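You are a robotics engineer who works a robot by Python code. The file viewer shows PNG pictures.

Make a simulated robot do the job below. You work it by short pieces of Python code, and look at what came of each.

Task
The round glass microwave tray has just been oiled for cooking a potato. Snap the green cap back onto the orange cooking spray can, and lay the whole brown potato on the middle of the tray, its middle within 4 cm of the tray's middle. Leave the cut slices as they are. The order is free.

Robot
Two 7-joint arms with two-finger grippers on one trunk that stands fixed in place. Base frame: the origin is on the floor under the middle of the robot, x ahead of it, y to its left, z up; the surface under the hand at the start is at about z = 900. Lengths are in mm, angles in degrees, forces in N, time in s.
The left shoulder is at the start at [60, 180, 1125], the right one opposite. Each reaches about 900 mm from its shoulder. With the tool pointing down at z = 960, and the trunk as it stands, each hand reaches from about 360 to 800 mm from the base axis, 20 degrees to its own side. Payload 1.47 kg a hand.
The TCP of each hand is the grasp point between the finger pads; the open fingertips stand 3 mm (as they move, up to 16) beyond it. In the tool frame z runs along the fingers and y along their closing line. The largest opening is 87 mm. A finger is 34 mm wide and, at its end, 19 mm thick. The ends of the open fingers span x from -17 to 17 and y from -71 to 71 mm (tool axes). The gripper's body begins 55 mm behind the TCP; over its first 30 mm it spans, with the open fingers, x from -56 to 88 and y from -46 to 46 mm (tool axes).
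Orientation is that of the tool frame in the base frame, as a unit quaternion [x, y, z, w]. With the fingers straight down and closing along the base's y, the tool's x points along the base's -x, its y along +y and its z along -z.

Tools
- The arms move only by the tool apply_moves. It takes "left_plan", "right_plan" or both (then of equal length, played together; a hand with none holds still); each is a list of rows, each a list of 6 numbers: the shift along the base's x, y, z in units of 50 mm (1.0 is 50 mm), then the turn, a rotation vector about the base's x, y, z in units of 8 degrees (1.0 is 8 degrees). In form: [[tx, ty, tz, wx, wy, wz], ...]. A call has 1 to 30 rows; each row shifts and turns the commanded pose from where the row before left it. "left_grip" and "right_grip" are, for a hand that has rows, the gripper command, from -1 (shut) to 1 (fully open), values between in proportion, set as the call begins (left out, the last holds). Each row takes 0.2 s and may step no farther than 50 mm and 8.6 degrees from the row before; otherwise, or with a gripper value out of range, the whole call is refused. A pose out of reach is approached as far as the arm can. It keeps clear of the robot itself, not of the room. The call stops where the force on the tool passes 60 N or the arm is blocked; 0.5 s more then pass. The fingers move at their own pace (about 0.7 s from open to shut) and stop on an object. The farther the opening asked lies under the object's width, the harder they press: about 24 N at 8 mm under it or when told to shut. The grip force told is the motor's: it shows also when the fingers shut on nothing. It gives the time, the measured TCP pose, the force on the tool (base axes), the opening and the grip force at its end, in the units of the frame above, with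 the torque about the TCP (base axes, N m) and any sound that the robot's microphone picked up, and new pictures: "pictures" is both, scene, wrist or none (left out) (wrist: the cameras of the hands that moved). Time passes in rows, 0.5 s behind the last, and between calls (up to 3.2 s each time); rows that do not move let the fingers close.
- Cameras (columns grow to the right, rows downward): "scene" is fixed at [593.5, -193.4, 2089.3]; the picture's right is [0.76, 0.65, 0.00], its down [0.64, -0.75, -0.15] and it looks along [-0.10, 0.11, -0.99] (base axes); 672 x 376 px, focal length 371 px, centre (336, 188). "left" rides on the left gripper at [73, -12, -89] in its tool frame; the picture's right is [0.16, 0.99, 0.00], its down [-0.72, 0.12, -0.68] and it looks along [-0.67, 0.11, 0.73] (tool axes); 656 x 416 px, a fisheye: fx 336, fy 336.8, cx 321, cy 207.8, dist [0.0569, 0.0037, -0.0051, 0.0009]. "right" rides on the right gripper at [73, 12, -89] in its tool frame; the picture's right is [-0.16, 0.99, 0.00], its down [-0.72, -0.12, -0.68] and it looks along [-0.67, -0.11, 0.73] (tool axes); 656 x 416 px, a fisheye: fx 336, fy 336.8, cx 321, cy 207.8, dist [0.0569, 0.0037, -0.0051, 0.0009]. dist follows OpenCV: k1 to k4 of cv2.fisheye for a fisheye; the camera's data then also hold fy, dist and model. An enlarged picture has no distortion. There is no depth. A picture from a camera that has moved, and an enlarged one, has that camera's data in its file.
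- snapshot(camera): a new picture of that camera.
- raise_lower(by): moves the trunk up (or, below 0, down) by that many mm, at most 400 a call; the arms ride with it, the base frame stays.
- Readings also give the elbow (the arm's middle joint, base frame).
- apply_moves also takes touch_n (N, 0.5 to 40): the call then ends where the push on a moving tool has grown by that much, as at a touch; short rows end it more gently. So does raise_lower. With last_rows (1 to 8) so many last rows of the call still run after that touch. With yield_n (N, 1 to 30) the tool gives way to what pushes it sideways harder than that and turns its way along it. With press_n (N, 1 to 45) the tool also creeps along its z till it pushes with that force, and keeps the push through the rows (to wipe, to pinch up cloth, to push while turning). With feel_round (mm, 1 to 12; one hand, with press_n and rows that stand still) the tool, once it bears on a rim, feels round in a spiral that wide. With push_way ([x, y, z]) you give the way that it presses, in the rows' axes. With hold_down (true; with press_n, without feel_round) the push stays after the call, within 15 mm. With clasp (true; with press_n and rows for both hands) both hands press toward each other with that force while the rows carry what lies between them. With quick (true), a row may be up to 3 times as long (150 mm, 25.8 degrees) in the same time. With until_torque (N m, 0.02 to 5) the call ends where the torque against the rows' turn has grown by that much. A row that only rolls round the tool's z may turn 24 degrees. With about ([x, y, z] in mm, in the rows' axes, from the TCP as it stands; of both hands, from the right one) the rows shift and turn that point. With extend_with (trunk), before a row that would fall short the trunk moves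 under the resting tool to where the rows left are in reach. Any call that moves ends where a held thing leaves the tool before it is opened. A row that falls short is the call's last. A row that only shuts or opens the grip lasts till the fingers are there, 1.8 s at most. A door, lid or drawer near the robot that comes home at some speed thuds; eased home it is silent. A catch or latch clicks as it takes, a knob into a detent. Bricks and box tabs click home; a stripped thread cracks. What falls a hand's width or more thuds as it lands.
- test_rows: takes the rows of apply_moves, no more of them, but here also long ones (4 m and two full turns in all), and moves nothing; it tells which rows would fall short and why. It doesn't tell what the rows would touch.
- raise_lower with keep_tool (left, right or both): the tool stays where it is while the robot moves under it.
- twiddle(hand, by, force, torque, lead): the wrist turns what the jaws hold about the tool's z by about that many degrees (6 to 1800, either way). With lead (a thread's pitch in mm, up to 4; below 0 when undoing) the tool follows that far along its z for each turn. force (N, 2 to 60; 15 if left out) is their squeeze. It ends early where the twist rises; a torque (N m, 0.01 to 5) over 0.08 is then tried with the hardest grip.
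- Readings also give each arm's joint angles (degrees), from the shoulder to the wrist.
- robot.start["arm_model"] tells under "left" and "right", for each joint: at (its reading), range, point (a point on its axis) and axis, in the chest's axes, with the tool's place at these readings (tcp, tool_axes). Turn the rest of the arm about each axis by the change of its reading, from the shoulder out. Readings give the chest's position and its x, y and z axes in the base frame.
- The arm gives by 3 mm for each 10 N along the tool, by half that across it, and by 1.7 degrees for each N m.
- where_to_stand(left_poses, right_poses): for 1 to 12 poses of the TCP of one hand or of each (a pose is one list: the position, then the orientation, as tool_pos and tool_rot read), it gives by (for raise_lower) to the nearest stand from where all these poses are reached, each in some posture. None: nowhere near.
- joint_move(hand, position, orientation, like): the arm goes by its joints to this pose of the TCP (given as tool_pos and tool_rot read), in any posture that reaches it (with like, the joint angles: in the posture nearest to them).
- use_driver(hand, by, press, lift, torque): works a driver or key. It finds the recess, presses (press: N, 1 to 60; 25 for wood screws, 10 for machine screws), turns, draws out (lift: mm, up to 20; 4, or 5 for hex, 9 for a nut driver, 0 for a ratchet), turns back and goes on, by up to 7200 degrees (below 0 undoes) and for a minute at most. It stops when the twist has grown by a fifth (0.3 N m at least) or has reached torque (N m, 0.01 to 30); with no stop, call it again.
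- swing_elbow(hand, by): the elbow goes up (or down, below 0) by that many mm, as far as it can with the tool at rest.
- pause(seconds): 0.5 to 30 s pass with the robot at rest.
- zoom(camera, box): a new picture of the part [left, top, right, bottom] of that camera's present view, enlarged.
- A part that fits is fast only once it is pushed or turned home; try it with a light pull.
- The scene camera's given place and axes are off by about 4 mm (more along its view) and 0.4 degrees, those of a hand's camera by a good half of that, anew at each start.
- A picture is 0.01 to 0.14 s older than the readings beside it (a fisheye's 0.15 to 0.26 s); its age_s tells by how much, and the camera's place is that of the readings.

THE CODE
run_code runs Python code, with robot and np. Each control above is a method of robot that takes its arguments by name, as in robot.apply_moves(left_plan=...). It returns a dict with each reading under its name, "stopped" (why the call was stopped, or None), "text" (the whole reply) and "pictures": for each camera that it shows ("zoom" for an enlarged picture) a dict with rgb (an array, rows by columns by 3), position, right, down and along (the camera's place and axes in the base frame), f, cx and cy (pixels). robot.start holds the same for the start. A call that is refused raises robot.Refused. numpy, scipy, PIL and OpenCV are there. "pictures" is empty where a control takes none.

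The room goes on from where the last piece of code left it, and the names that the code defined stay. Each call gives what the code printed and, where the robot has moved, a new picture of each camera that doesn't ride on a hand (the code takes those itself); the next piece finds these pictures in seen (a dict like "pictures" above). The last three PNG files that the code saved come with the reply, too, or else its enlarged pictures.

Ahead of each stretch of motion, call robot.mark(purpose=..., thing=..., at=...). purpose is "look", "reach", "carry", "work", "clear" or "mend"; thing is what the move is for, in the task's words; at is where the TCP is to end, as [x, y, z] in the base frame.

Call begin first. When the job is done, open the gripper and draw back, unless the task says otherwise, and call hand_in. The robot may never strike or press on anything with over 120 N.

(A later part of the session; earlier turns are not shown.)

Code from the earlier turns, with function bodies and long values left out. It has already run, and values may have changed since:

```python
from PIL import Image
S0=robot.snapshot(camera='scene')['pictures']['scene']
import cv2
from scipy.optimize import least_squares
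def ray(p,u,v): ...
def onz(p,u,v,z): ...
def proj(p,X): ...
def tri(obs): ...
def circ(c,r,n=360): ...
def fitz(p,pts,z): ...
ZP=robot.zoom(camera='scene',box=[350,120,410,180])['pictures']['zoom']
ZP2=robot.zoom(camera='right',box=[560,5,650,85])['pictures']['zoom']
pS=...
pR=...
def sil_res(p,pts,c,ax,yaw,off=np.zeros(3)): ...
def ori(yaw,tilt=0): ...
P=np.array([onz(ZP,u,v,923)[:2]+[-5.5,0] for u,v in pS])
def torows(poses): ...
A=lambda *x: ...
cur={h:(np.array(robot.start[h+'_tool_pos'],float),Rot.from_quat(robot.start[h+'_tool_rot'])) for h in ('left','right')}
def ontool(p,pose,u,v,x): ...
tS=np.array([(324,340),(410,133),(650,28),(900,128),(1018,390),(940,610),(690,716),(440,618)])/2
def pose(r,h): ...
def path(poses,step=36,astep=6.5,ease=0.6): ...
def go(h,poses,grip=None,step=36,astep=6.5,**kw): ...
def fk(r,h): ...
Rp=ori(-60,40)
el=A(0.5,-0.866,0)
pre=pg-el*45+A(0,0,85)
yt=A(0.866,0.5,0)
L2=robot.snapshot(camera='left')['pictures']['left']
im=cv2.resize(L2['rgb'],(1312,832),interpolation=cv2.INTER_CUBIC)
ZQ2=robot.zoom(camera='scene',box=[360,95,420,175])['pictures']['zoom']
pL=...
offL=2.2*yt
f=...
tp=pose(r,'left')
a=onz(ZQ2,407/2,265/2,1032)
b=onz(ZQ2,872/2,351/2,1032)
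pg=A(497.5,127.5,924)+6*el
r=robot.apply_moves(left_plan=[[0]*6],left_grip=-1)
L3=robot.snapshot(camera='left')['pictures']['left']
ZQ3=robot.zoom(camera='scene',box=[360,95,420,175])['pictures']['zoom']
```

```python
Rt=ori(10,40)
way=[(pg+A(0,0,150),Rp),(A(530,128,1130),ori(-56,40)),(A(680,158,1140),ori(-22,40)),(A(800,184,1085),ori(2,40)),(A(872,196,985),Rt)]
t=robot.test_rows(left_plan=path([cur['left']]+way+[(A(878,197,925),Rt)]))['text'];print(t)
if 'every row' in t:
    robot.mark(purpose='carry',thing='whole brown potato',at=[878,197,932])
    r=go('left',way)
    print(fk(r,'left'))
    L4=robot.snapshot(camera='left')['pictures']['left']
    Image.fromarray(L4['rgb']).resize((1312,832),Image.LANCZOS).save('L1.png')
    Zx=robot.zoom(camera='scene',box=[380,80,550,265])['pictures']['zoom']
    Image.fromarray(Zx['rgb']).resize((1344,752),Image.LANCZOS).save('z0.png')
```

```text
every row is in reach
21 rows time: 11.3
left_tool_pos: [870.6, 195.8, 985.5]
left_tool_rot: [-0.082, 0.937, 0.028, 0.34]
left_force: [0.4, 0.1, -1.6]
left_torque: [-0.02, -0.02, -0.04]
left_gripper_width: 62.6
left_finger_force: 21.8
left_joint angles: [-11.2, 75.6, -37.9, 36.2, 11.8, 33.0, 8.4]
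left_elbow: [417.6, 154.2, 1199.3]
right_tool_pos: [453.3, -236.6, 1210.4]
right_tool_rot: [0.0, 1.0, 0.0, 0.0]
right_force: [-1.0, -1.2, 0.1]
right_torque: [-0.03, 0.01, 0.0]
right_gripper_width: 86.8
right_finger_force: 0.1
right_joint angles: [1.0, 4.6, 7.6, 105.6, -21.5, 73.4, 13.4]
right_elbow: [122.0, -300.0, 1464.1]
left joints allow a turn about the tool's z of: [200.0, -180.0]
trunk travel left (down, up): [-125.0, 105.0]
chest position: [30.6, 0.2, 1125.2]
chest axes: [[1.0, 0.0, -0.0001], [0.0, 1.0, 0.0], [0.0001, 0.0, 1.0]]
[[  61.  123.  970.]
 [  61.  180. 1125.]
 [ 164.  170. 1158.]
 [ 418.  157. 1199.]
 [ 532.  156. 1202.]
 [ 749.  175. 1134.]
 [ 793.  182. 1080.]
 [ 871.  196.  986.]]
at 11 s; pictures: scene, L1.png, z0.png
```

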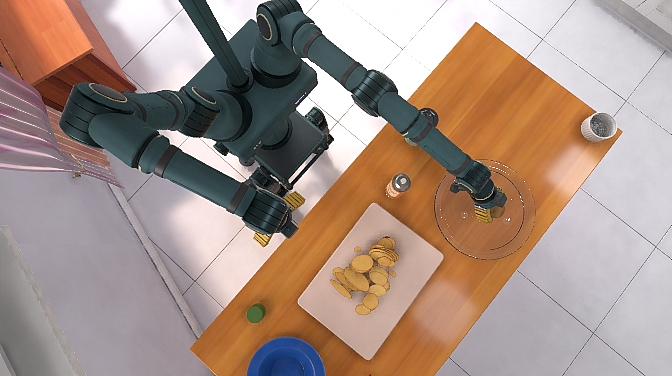

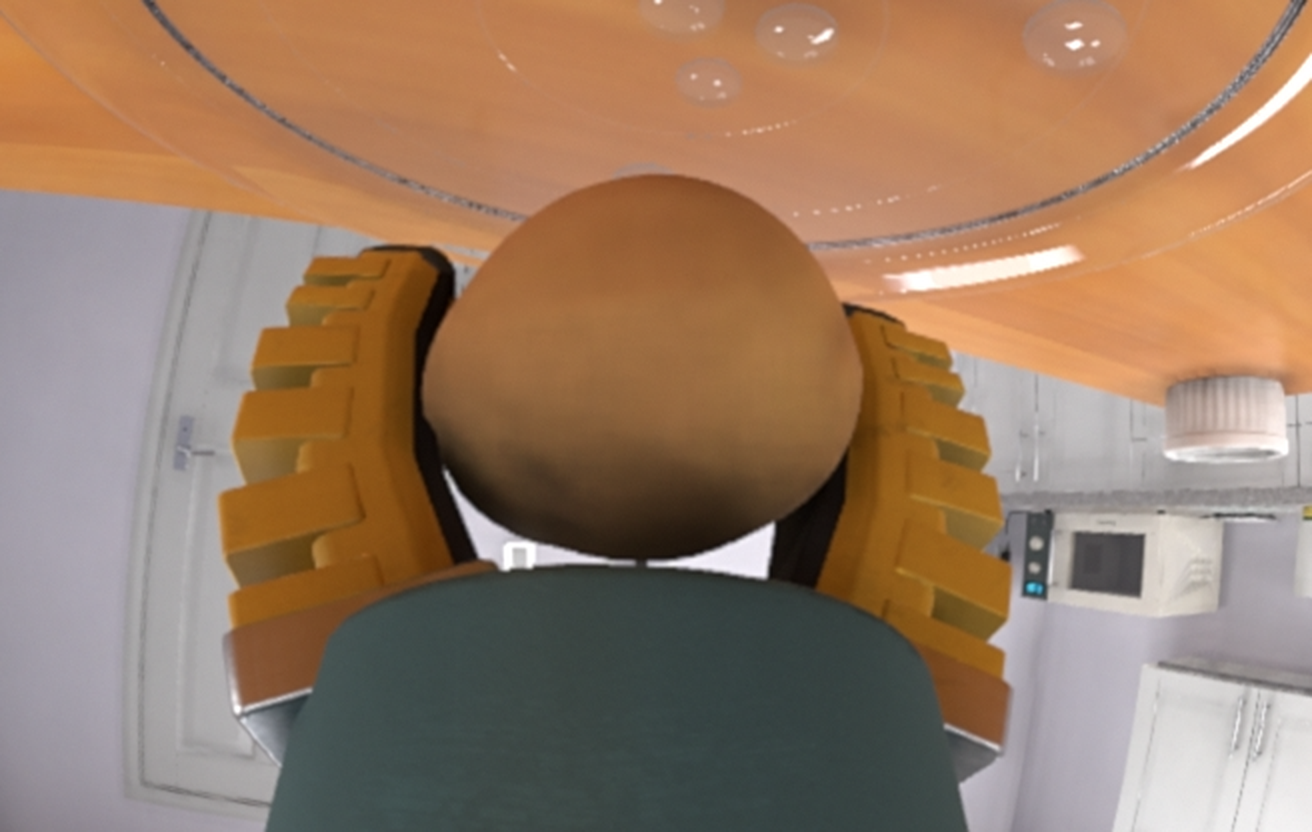

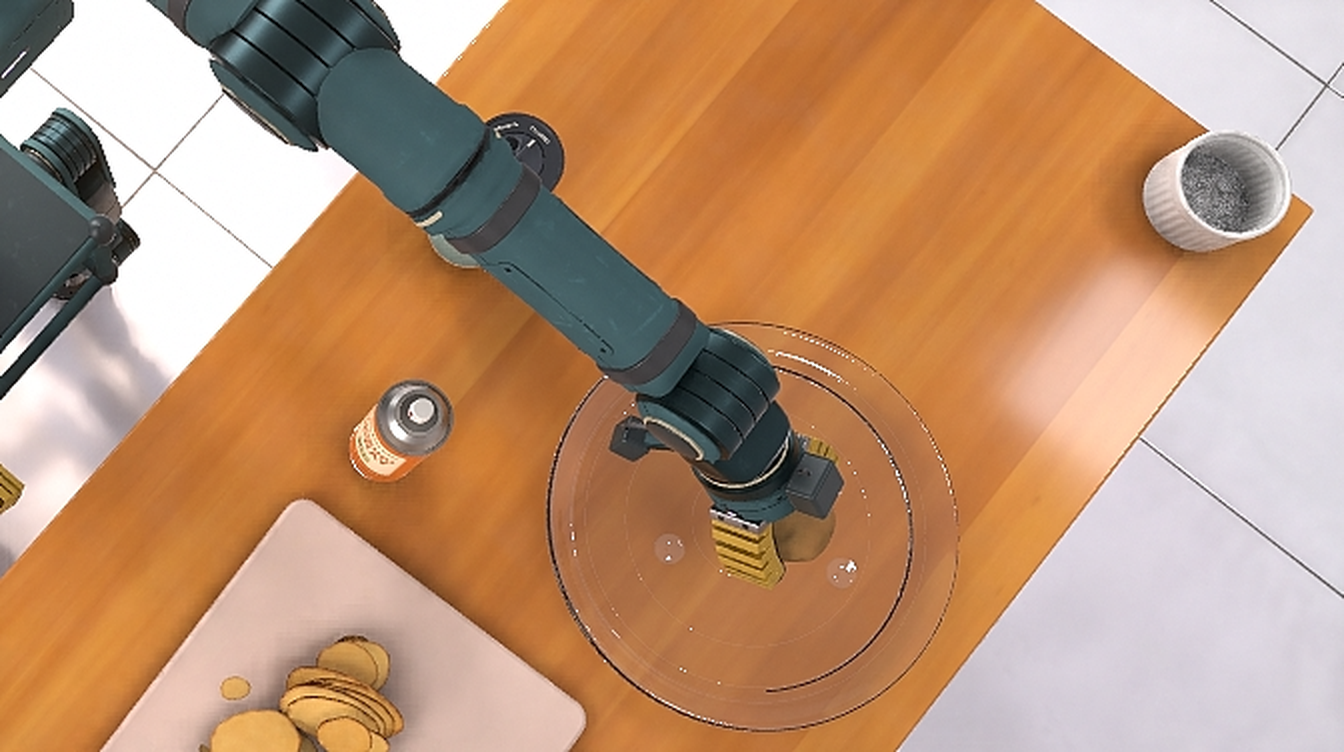

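```python
def lin(*ds): return [[d[0]/50,d[1]/50,d[2]/50,0,0,0] for d in ds]
rows=lin(*[(2,0.3,-10)]*4,(0,0,-4),*[(0,0,-2)]*10)
r=robot.apply_moves(left_plan=rows,touch_n=2.5);print(r['text'])
print(fk(r,'left'))
L4=robot.snapshot(camera='left')['pictures']['left']
Image.fromarray(L4['rgb']).resize((1312,832),Image.LANCZOS).save('L1.png')
```

```text
time: 14.7
left_tool_pos: [879.5, 197.0, 936.3]
left_tool_rot: [-0.082, 0.937, 0.028, 0.339]
left_force: [-0.3, -0.6, -0.4]
left_torque: [-0.01, 0.0, 0.0]
left_gripper_width: 62.6
left_finger_force: 21.8
left_joint angles: [-6.5, 83.8, -37.8, 25.3, 11.6, 34.5, 10.3]
left_elbow: [422.1, 165.1, 1138.2]
right_tool_pos: [453.2, -236.5, 1210.4]
right_tool_rot: [0.0, 1.0, 0.0, 0.0]
right_force: [0.6, 0.4, 0.7]
right_torque: [0.02, 0.0, -0.01]
right_gripper_width: 86.8
right_finger_force: 0.0
right_joint angles: [1.0, 4.6, 7.6, 105.6, -21.5, 73.4, 13.4]
right_elbow: [122.0, -300.0, 1464.1]
left joints allow a turn about the tool's z of: [190.0, -170.0]
trunk travel left (down, up): [-125.0, 105.0]
chest position: [30.5, 0.2, 1125.2]
chest axes: [[1.0, 0.0, 0.0], [0.0, 1.0, 0.0], [0.0, 0.0, 1.0]]
stopped in row 11 (left hand): the force on the tool changed by as much as was asked; the commanded pose now lies on the row's line, as far along as the tool got
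[[  60.  123.  970.]
 [  60.  180. 1125.]
 [ 168.  172. 1140.]
 [ 426.  166. 1141.]
 [ 540.  162. 1145.]
 [ 759.  176. 1082.]
 [ 803.  184. 1028.]
 [ 880.  197.  934.]]
at 15 s; pictures: scene, L1.png
```

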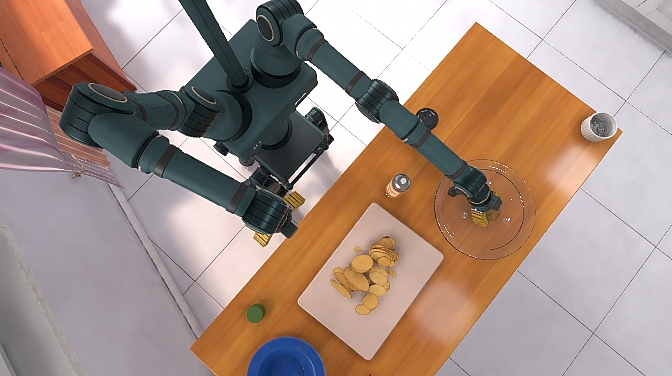

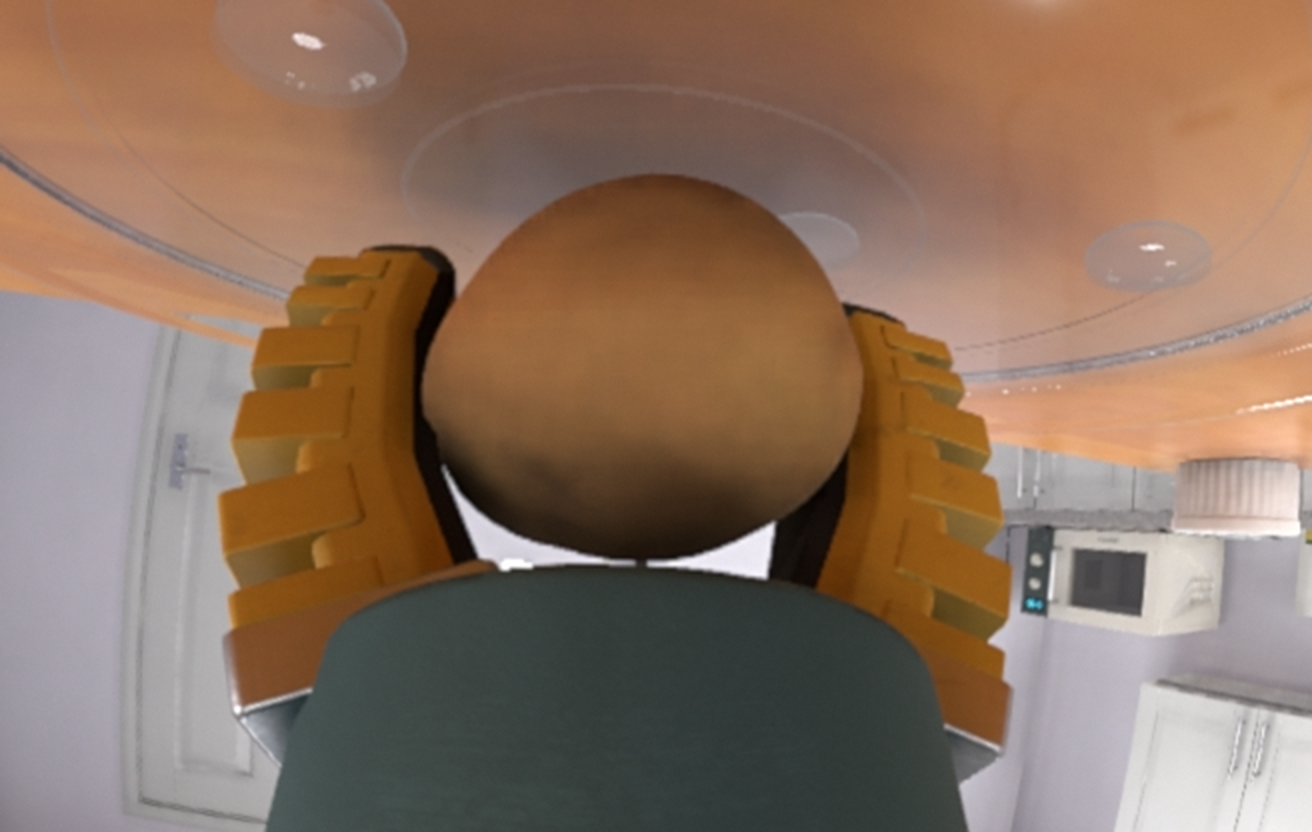

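```python
cur['left']=(pose(r,'left')[0],Rt)
way=[(A(858,193,1010),Rt),(A(800,215,1130),ori(10,38)),(A(680,330,1210),ori(10,25))]
print(robot.test_rows(left_plan=path([cur['left']]+way))['text'])
robot.mark(purpose='clear',thing='whole brown potato',at=[680,330,1210])
r=robot.apply_moves(left_plan=[[0]*6],left_grip=1);print(r['left_gripper_width'],r['stopped'])
r=go('left',way)
Zx=robot.zoom(camera='scene',box=[430,155,540,265])['pictures']['zoom']
Image.fromarray(Zx['rgb']).resize((1344,752),Image.LANCZOS).save('z0.png')
```

```text
every row is in reach
86.8 None
14 rows time: 19.0
left_tool_pos: [679.5, 329.8, 1208.2]
left_tool_rot: [-0.083, 0.972, 0.02, 0.217]
left_force: [0.4, -0.5, -1.4]
left_torque: [0.01, 0.0, 0.03]
left_gripper_width: 86.8
left_finger_force: 0.0
left_joint angles: [-20.9, 32.9, -42.2, 71.1, 5.1, 52.7, -7.1]
left_elbow: [275.1, 223.5, 1417.9]
right_tool_pos: [453.4, -236.6, 1210.3]
right_tool_rot: [-0.001, 1.0, 0.0, 0.0]
right_force: [0.6, 0.7, -0.6]
right_torque: [0.01, 0.01, 0.0]
right_gripper_width: 86.8
right_finger_force: 0.1
right_joint angles: [1.0, 4.6, 7.6, 105.6, -21.5, 73.4, 13.4]
right_elbow: [122.0, -300.0, 1464.1]
left joints allow a turn about the tool's z of: [180.0, -210.0]
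trunk travel left (down, up): [-125.0, 105.0]
chest position: [30.6, 0.1, 1124.9]
chest axes: [[1.0, 0.0, -0.0001], [0.0, 1.0, 0.0001], [0.0001, -0.0001, 1.0]]
at 19 s; pictures: scene, z0.png
```

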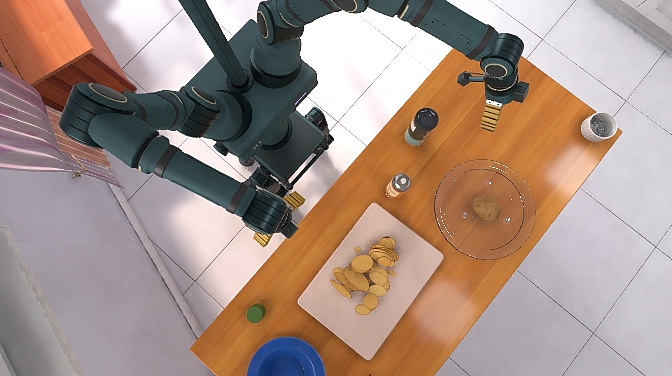

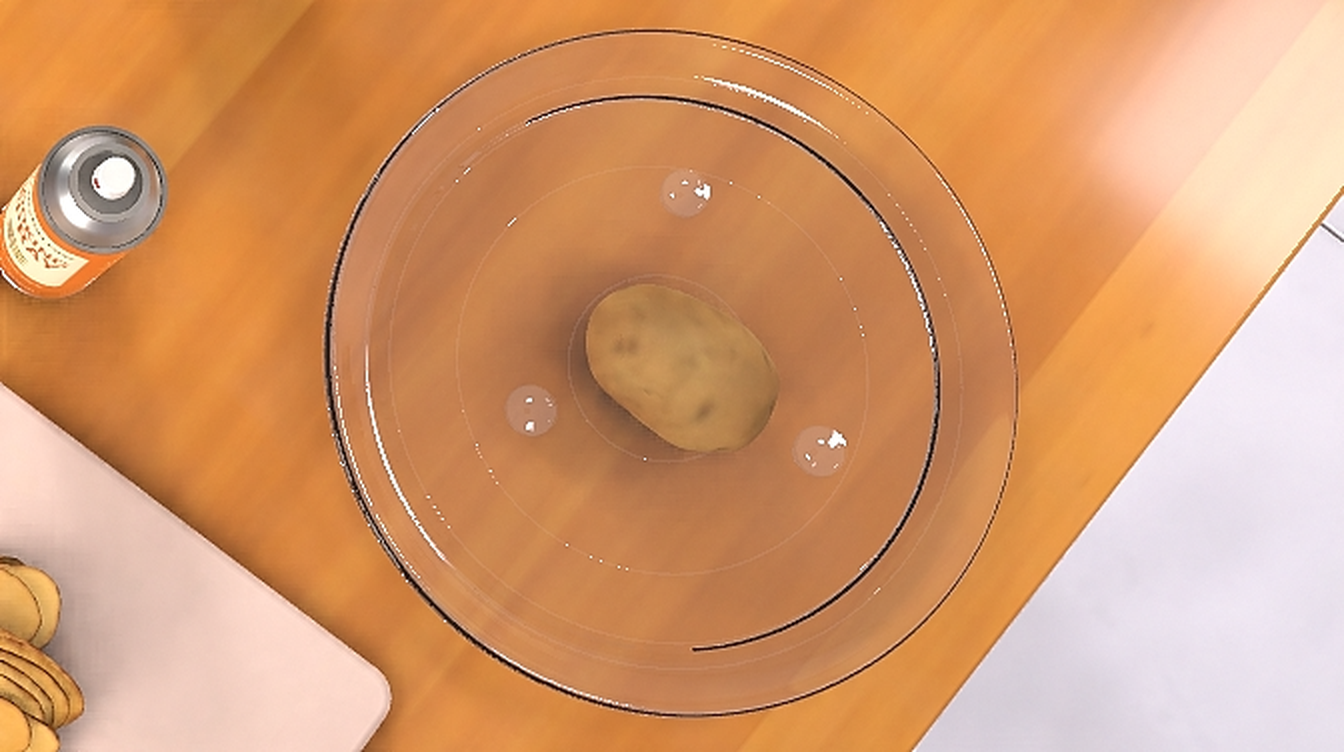

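```python
print('potato',onz(Zx,682/2,367/2,935),'tray',fitz(Zx,tS,917))
print('bowl',fitz(S0,[(247,372),(258,349),(286,337),(313,348),(325,372)],960))
cur['right']=(pose(r,'right')[0],ori(0))
Rc=ori(-10)
way=[(A(515,-450,1110),ori(-8)),(A(539,-510,990),Rc)]
t=robot.test_rows(right_plan=torows([cur['right']]+way+[(A(539,-510,926),Rc),(A(560,-400,1100),Rc),(A(620,58,1130),ori(10)),(A(620,58,1065),ori(10))]))['text'];print(t)
robot.mark(purpose='reach',thing='green cap',at=[539,-510,927])
rows=path([cur['right']]+way)+[[0]*6]*2
r=robot.apply_moves(right_plan=rows,right_grip=1);cur['right']=way[-1];print(r['text'])
R1=robot.snapshot(camera='right')['pictures']['right']
Image.fromarray(R1['rgb']).resize((1312,832),Image.LANCZOS).save('R1.png')
u,v=proj(R1,A(539,-510,925))[0]
C1=robot.zoom(camera='right',box=[int(u-85),max(0,int(v-85)),int(u+85),int(v+85)])['pictures']['zoom']
Image.fromarray(C1['rgb']).resize((1312,1312),Image.LANCZOS).save('z0.png')
```

```text
potato [880.0623123  193.48547905 935.        ] tray (array([880.5, 196.4, 160.4]), 1.19)
bowl (array([ 733. , -576.6,  113.2]), 0.95)
every row is in reach
time: 22.1
left_tool_pos: [679.6, 329.6, 1208.5]
left_tool_rot: [-0.083, 0.972, 0.02, 0.218]
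left_force: [0.6, -0.8, 0.0]
left_mean force: [-0.11, -0.1, 0.66]
left_torque: [-0.01, 0.0, -0.04]
left_gripper_width: 86.8
left_finger_force: 0.2
left_joint angles: [-21.0, 33.0, -42.2, 71.0, 5.1, 52.7, -7.0]
left_elbow: [275.1, 223.5, 1417.9]
right_tool_pos: [536.0, -508.9, 989.7]
right_tool_rot: [0.085, 0.996, 0.0, -0.003]
right_force: [-0.8, -0.3, 0.4]
right_mean force: [0.47, -0.31, -0.14]
right_torque: [-0.01, 0.0, 0.02]
right_gripper_width: 86.8
right_finger_force: 0.0
right_joint angles: [27.1, 35.1, -6.4, 80.2, -16.3, 55.3, -13.9]
right_elbow: [268.1, -382.9, 1346.9]
right joints allow a turn about the tool's z of: [230.0, -180.0]
trunk travel left (down, up): [-125.0, 105.0]
chest position: [30.4, 0.3, 1125.0]
chest axes: [[1.0, 0.0, 0.0001], [0.0, 1.0, -0.0001], [-0.0001, 0.0001, 1.0]]
at 22 s; pictures: scene, R1.png, z0.png
```

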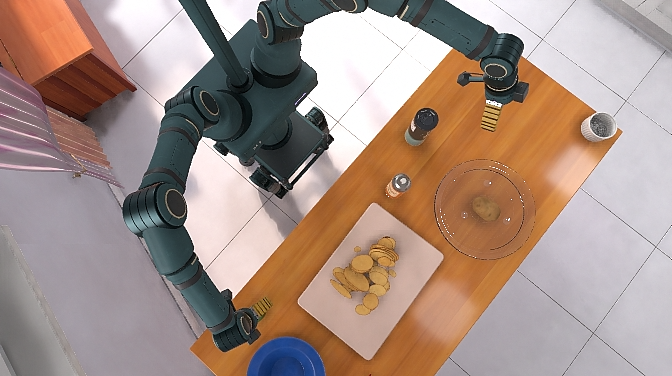

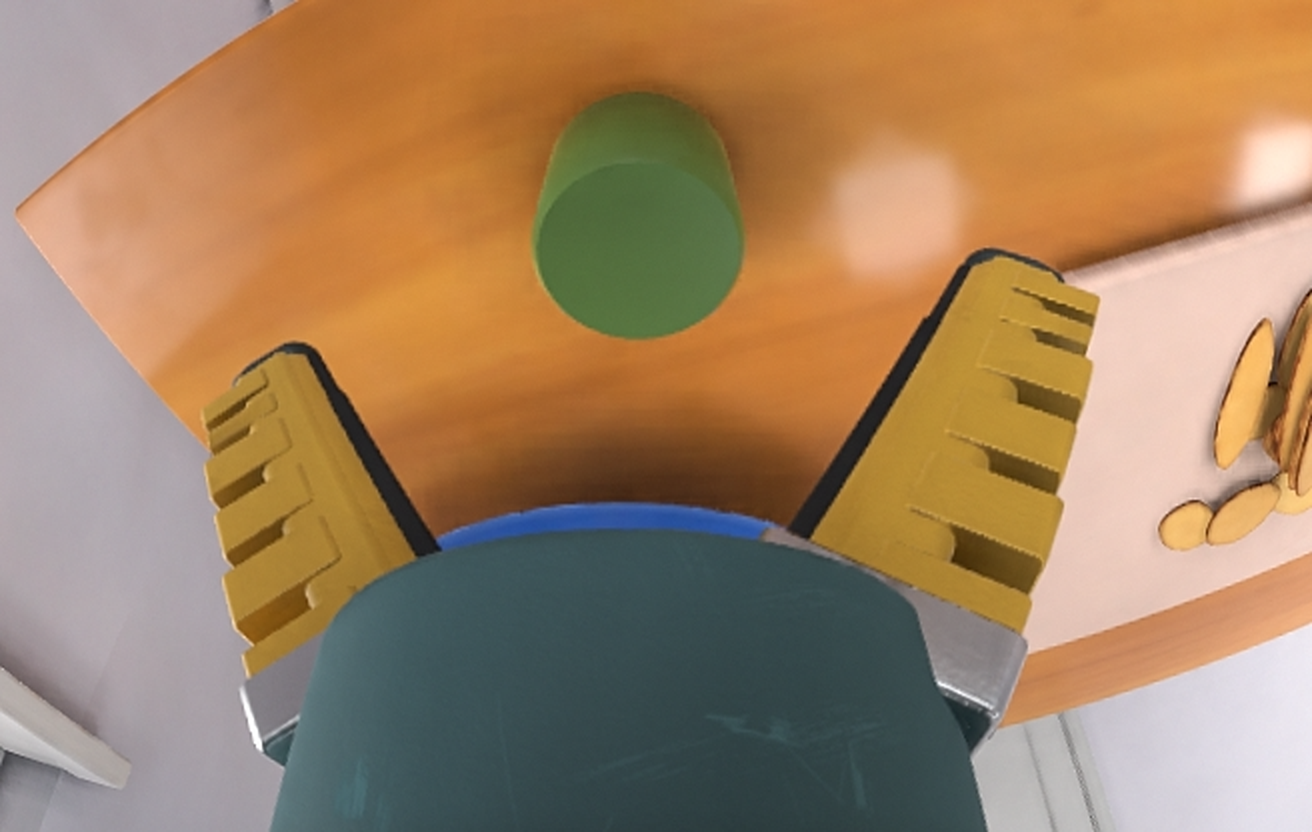

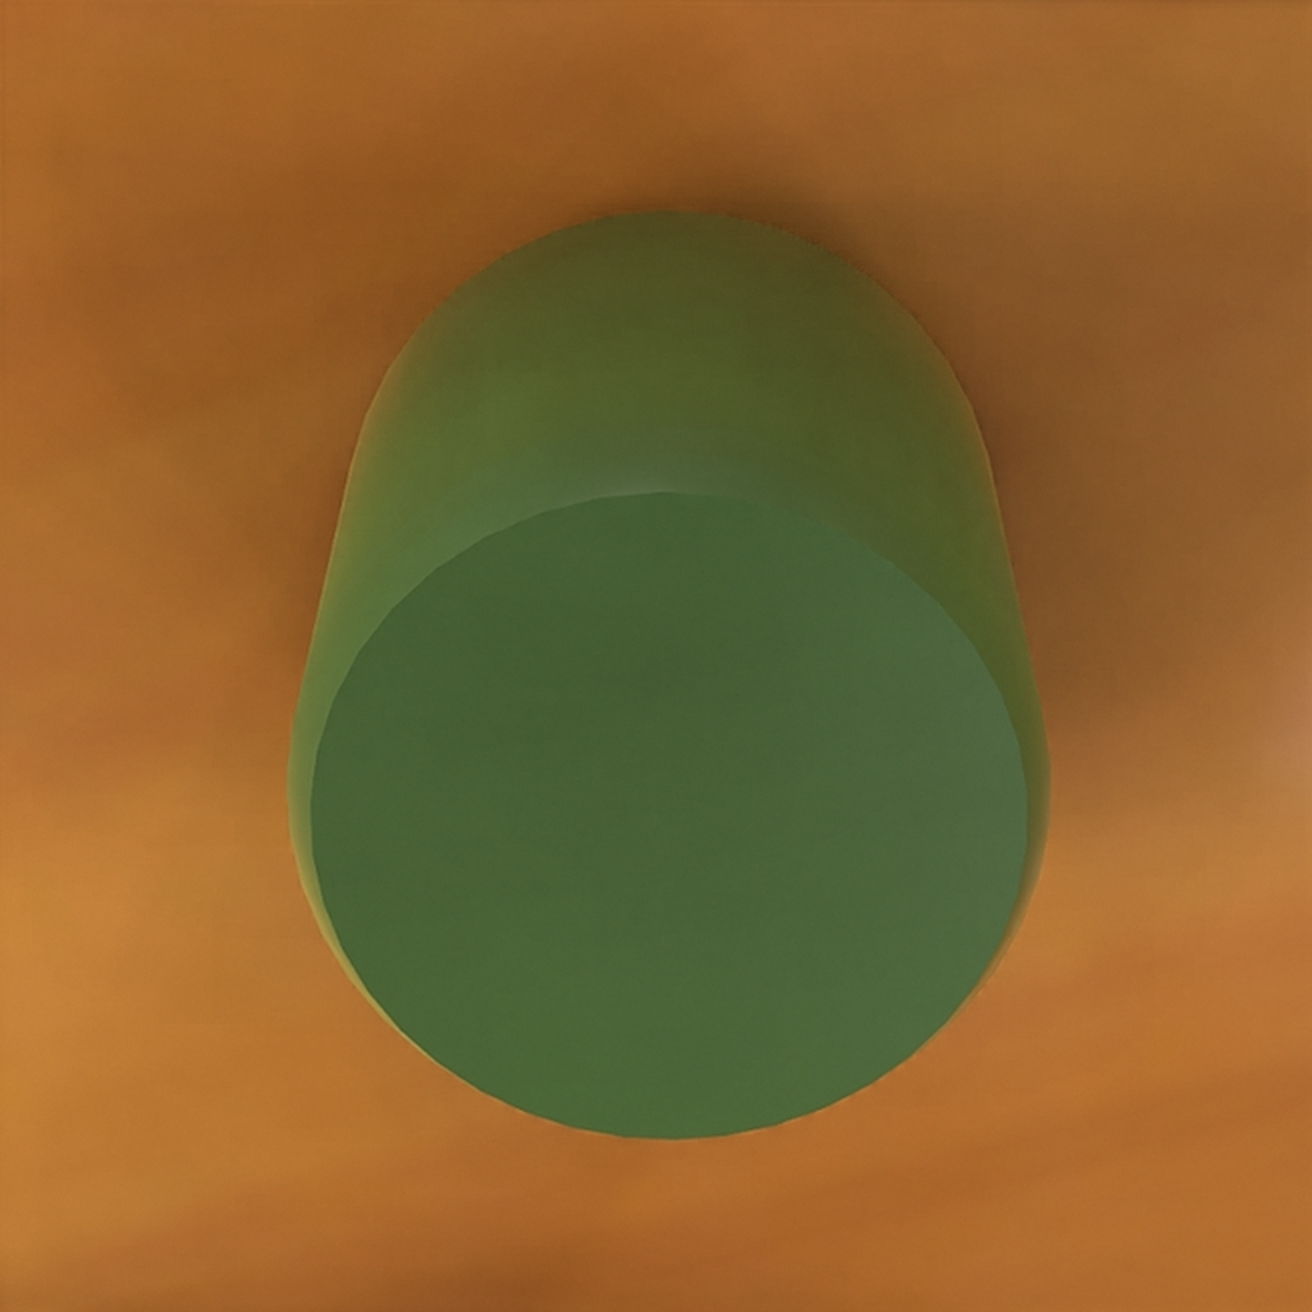

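```python
ctop=np.array([(670,491),(520,522),(392,609),(330,706),(310,810),(335,925),(400,1025),(525,1112),(670,1139),(820,1109),(948,1021),(1008,920),(1028,810),(1002,695),(940,600),(810,520)])/2
cbot=np.array([(366,412),(412,337),(490,264),(580,222),(665,210),(760,221),(850,262),(925,330),(972,405)])/2
for z in (897,900,903): print(z,fitz(C1,cbot,z))
for z in (942,945,948,951): print(z,fitz(C1,ctop,z))
tp=pose(r,'right')
print(tp[1].inv().apply(np.array(R1['position'])-tp[0]))
for a,b in [((340,392),(927,318)),((318,353),(965,263)),((201,412),(1100,296)),((245,657),(1032,597)),((216,524),(1077,422))]:
    print(ontool(R1,tp,a[0]/2,a[1]/2,17),ontool(R1,tp,b[0]/2,b[1]/2,17))
print(tp[1].as_matrix().round(4))
```

```text
897 (array([ 539.6, -509.8,   26.4]), 0.1)
900 (array([ 538.5, -509.4,   25.9]), 0.09)
903 (array([ 537.3, -509. ,   25.5]), 0.09)
942 (array([ 540.2, -510. ,   23.8]), 0.14)
945 (array([ 538.6, -509.5,   23.3]), 0.14)
948 (array([ 537.1, -508.9,   22.8]), 0.13)
951 (array([ 535.5, -508.4,   22.3]), 0.13)
[ 72.68088787  12.30875957 -90.77325034]
[ 17.  -43.5 -16.7] [ 17.   43.7 -17.1]
[ 17.  -52.5  -4.7] [17.  54.7 -3.9]
[ 17.  -72.8 -16.1] [ 17.   72.5 -15.8]
[ 17.  -41.  -61.6] [ 17.   40.6 -61.4]
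[ 17.  -55.2 -41.6] [ 17.   55.5 -40.1]
[[-9.855e-01  1.694e-01 -6.000e-03]
 [ 1.694e-01  9.855e-01  5.000e-04]
 [ 6.000e-03 -5.000e-04 -1.000e+00]]
at 22 s; pictures: none, as the robot has not moved
```

```python
cur['right']=(tp[0],Rc)
robot.mark(purpose='reach',thing='green cap',at=[538.5,-509.4,924])
r=go('right',[(A(538.3,-509.4,924),Rc)],step=25)
r=robot.apply_moves(right_plan=[[0]*6],right_grip=-1)
def show(r,h='right'):
    print('\n'.join(l for l in r['text'].split('\n') if not l.startswith(('left_' if h=='right' else 'right_','chest','trunk'))))
show(r)
rg=r
R2=robot.snapshot(camera='right')['pictures']['right']
Image.fromarray(R2['rgb']).resize((1312,832),Image.LANCZOS).save('R1.png')
capbox=[205,65,435,285]
C2=robot.zoom(camera='right',box=capbox)['pictures']['zoom']
Image.fromarray(C2['rgb']).resize((1312,1312),Image.LANCZOS).save('z0.png')
```

```text
5 rows time: 23.5
left_tool_pos: [679.8, 329.4, 1208.4]
left_tool_rot: [-0.083, 0.972, 0.021, 0.218]
left_force: [0.3, 0.2, 0.4]
left_torque: [-0.04, 0.0, 0.0]
left_gripper_width: 86.8
left_finger_force: 0.0
left_joint angles: [-21.0, 33.0, -42.2, 71.0, 5.1, 52.7, -7.0]
left_elbow: [275.1, 223.5, 1417.9]
right_tool_pos: [540.0, -511.0, 924.5]
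right_tool_rot: [0.085, 0.996, 0.0, -0.003]
right_force: [-0.2, -0.7, 0.8]
right_torque: [0.03, -0.01, 0.02]
right_gripper_width: 86.8
right_finger_force: 0.1
right_joint angles: [28.8, 41.4, -6.8, 80.3, -16.4, 48.7, -13.9]
right_elbow: [290.9, -390.2, 1313.3]
right joints allow a turn about the tool's z of: [230.0, -180.0]
trunk travel left (down, up): [-125.0, 105.0]
chest position: [30.6, 0.2, 1125.0]
chest axes: [[1.0, 0.0, -0.0001], [0.0, 1.0, 0.0], [0.0001, 0.0, 1.0]]
time: 24.8
right_tool_pos: [539.5, -511.0, 924.3]
right_tool_rot: [0.085, 0.996, 0.0, -0.003]
right_force: [0.3, -0.3, -0.1]
right_mean force: [0.28, 0.16, 0.0]
right_torque: [0.03, 0.01, -0.02]
right_gripper_width: 50.2
right_finger_force: 20.4
right_joint angles: [28.8, 41.3, -6.8, 80.4, -16.4, 48.6, -13.9]
right_elbow: [290.9, -390.2, 1313.3]
right joints allow a turn about the tool's z of: [230.0, -180.0]
at 25 s; pictures: scene, R1.png, z0.png
```

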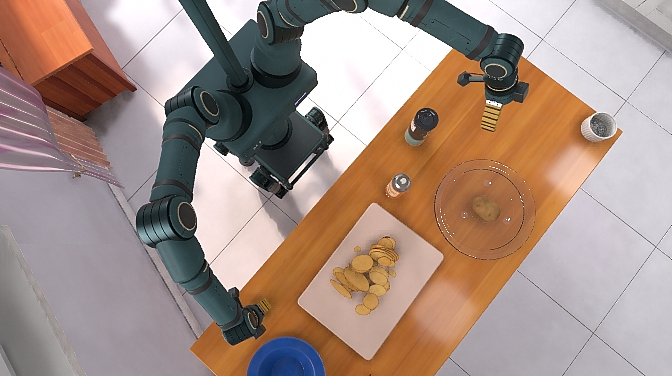

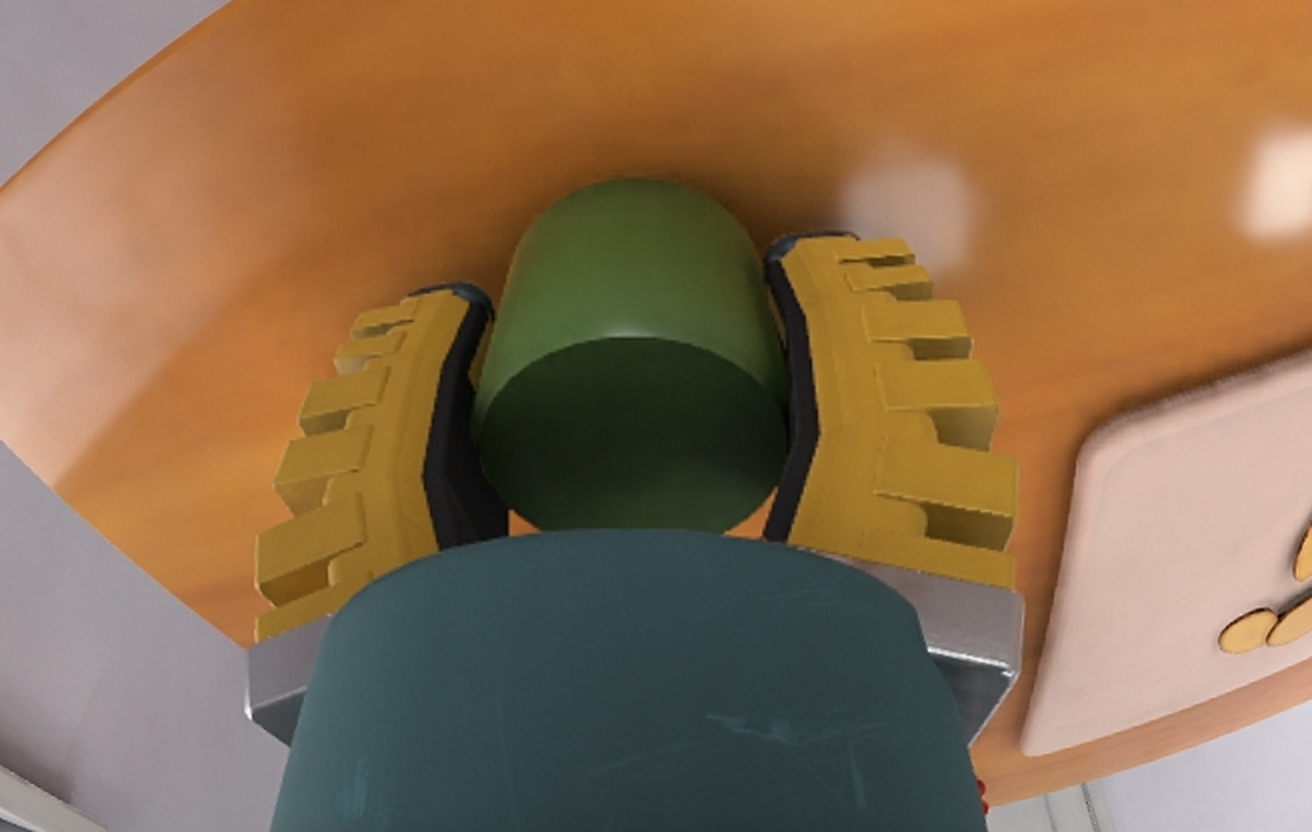

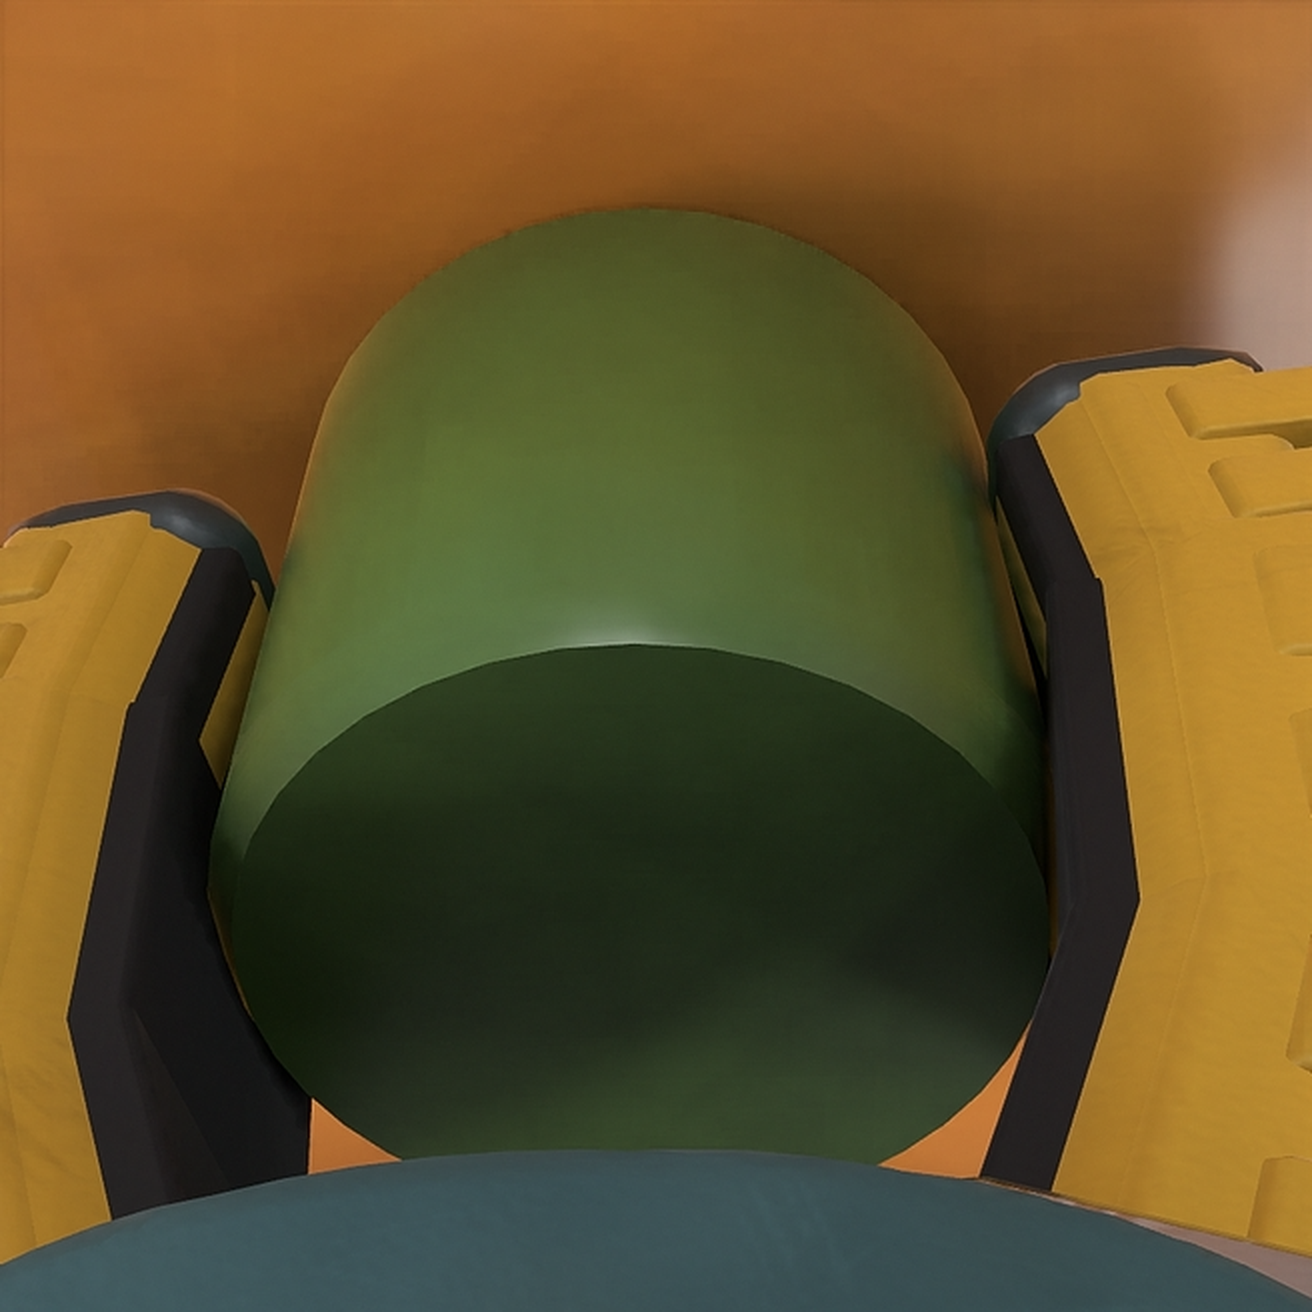

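```python
ctop2=np.array([(634,644),(560,648),(490,662),(425,684),(365,715),(315,752),(272,803),(244,862),(232,925),(244,1005),(312,1097),(400,1160),(885,1163),(965,1105),(1025,1028),(1047,910),(1012,812),(962,753),(905,712),(845,682),(780,661),(705,647)])/2
cbot2=np.array([(328,398),(354,352),(394,305),(447,262),(510,232),(575,213),(640,207),(705,212),(775,230),(845,262),(895,305),(936,349),(965,400)])/2
for z in (897,900,903): print(z,fitz(C2,cbot2,z))
for z in (942,945,948): print(z,fitz(C2,ctop2,z))
tg=pose(rg,'right');print(tg[1].inv().apply(np.array(C2['position'])-tg[0]))
cur['right']=(tg[0],Rc)
Rk=ori(10)
way=[(A(540,-503,1000),Rc),(A(568,-340,1115),ori(-4)),(A(608,-50,1142),ori(7)),(A(619.5,57.5,1125),Rk)]
rows=path([cur['right']]+way)+[[0]*6]*2
t=robot.test_rows(right_plan=rows)['text'];print(t,len(rows))
robot.mark(purpose='carry',thing='green cap',at=[619.5,57.5,1075])
r=robot.apply_moves(right_plan=rows);cur['right']=way[-1];show(r)
R3=robot.snapshot(camera='right')['pictures']['right']
Image.fromarray(R3['rgb']).resize((1312,832),Image.LANCZOS).save('R1.png')
C3=robot.zoom(camera='right',box=capbox)['pictures']['zoom']
Image.fromarray(C3['rgb']).resize((1312,1312),Image.LANCZOS).save('z0.png')
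K3=robot.zoom(camera='right',box=[245,0,395,150])['pictures']['zoom']
Image.fromarray(K3['rgb']).resize((1312,1312),Image.LANCZOS).save('z1.png')
```

```text
897 (array([ 538.2, -510.6,   26. ]), 0.14)
900 (array([ 536.4, -509.9,   25.3]), 0.14)
903 (array([ 534.6, -509.3,   24.7]), 0.14)
942 (array([ 539.5, -511.1,   23.9]), 0.23)
945 (array([ 536.5, -510. ,   22.9]), 0.22)
948 (array([ 533.6, -508.9,   21.9]), 0.21)
[ 75.04100796  13.11959269 -88.85951504]
every row is in reach 23
time: 29.5
right_tool_pos: [621.0, 59.9, 1125.2]
right_tool_rot: [-0.087, 0.996, -0.001, 0.003]
right_force: [1.2, -0.8, 0.4]
right_mean force: [0.19, 0.23, 0.31]
right_torque: [0.03, -0.04, -0.02]
right_gripper_width: 50.2
right_finger_force: 20.1
right_joint angles: [-24.4, 51.8, 6.3, 61.8, -23.2, 77.7, 25.9]
right_elbow: [339.8, -120.6, 1353.9]
right joints allow a turn about the tool's z of: [180.0, -210.0]
at 30 s; pictures: scene, R1.png, z0.png, z1.png
```

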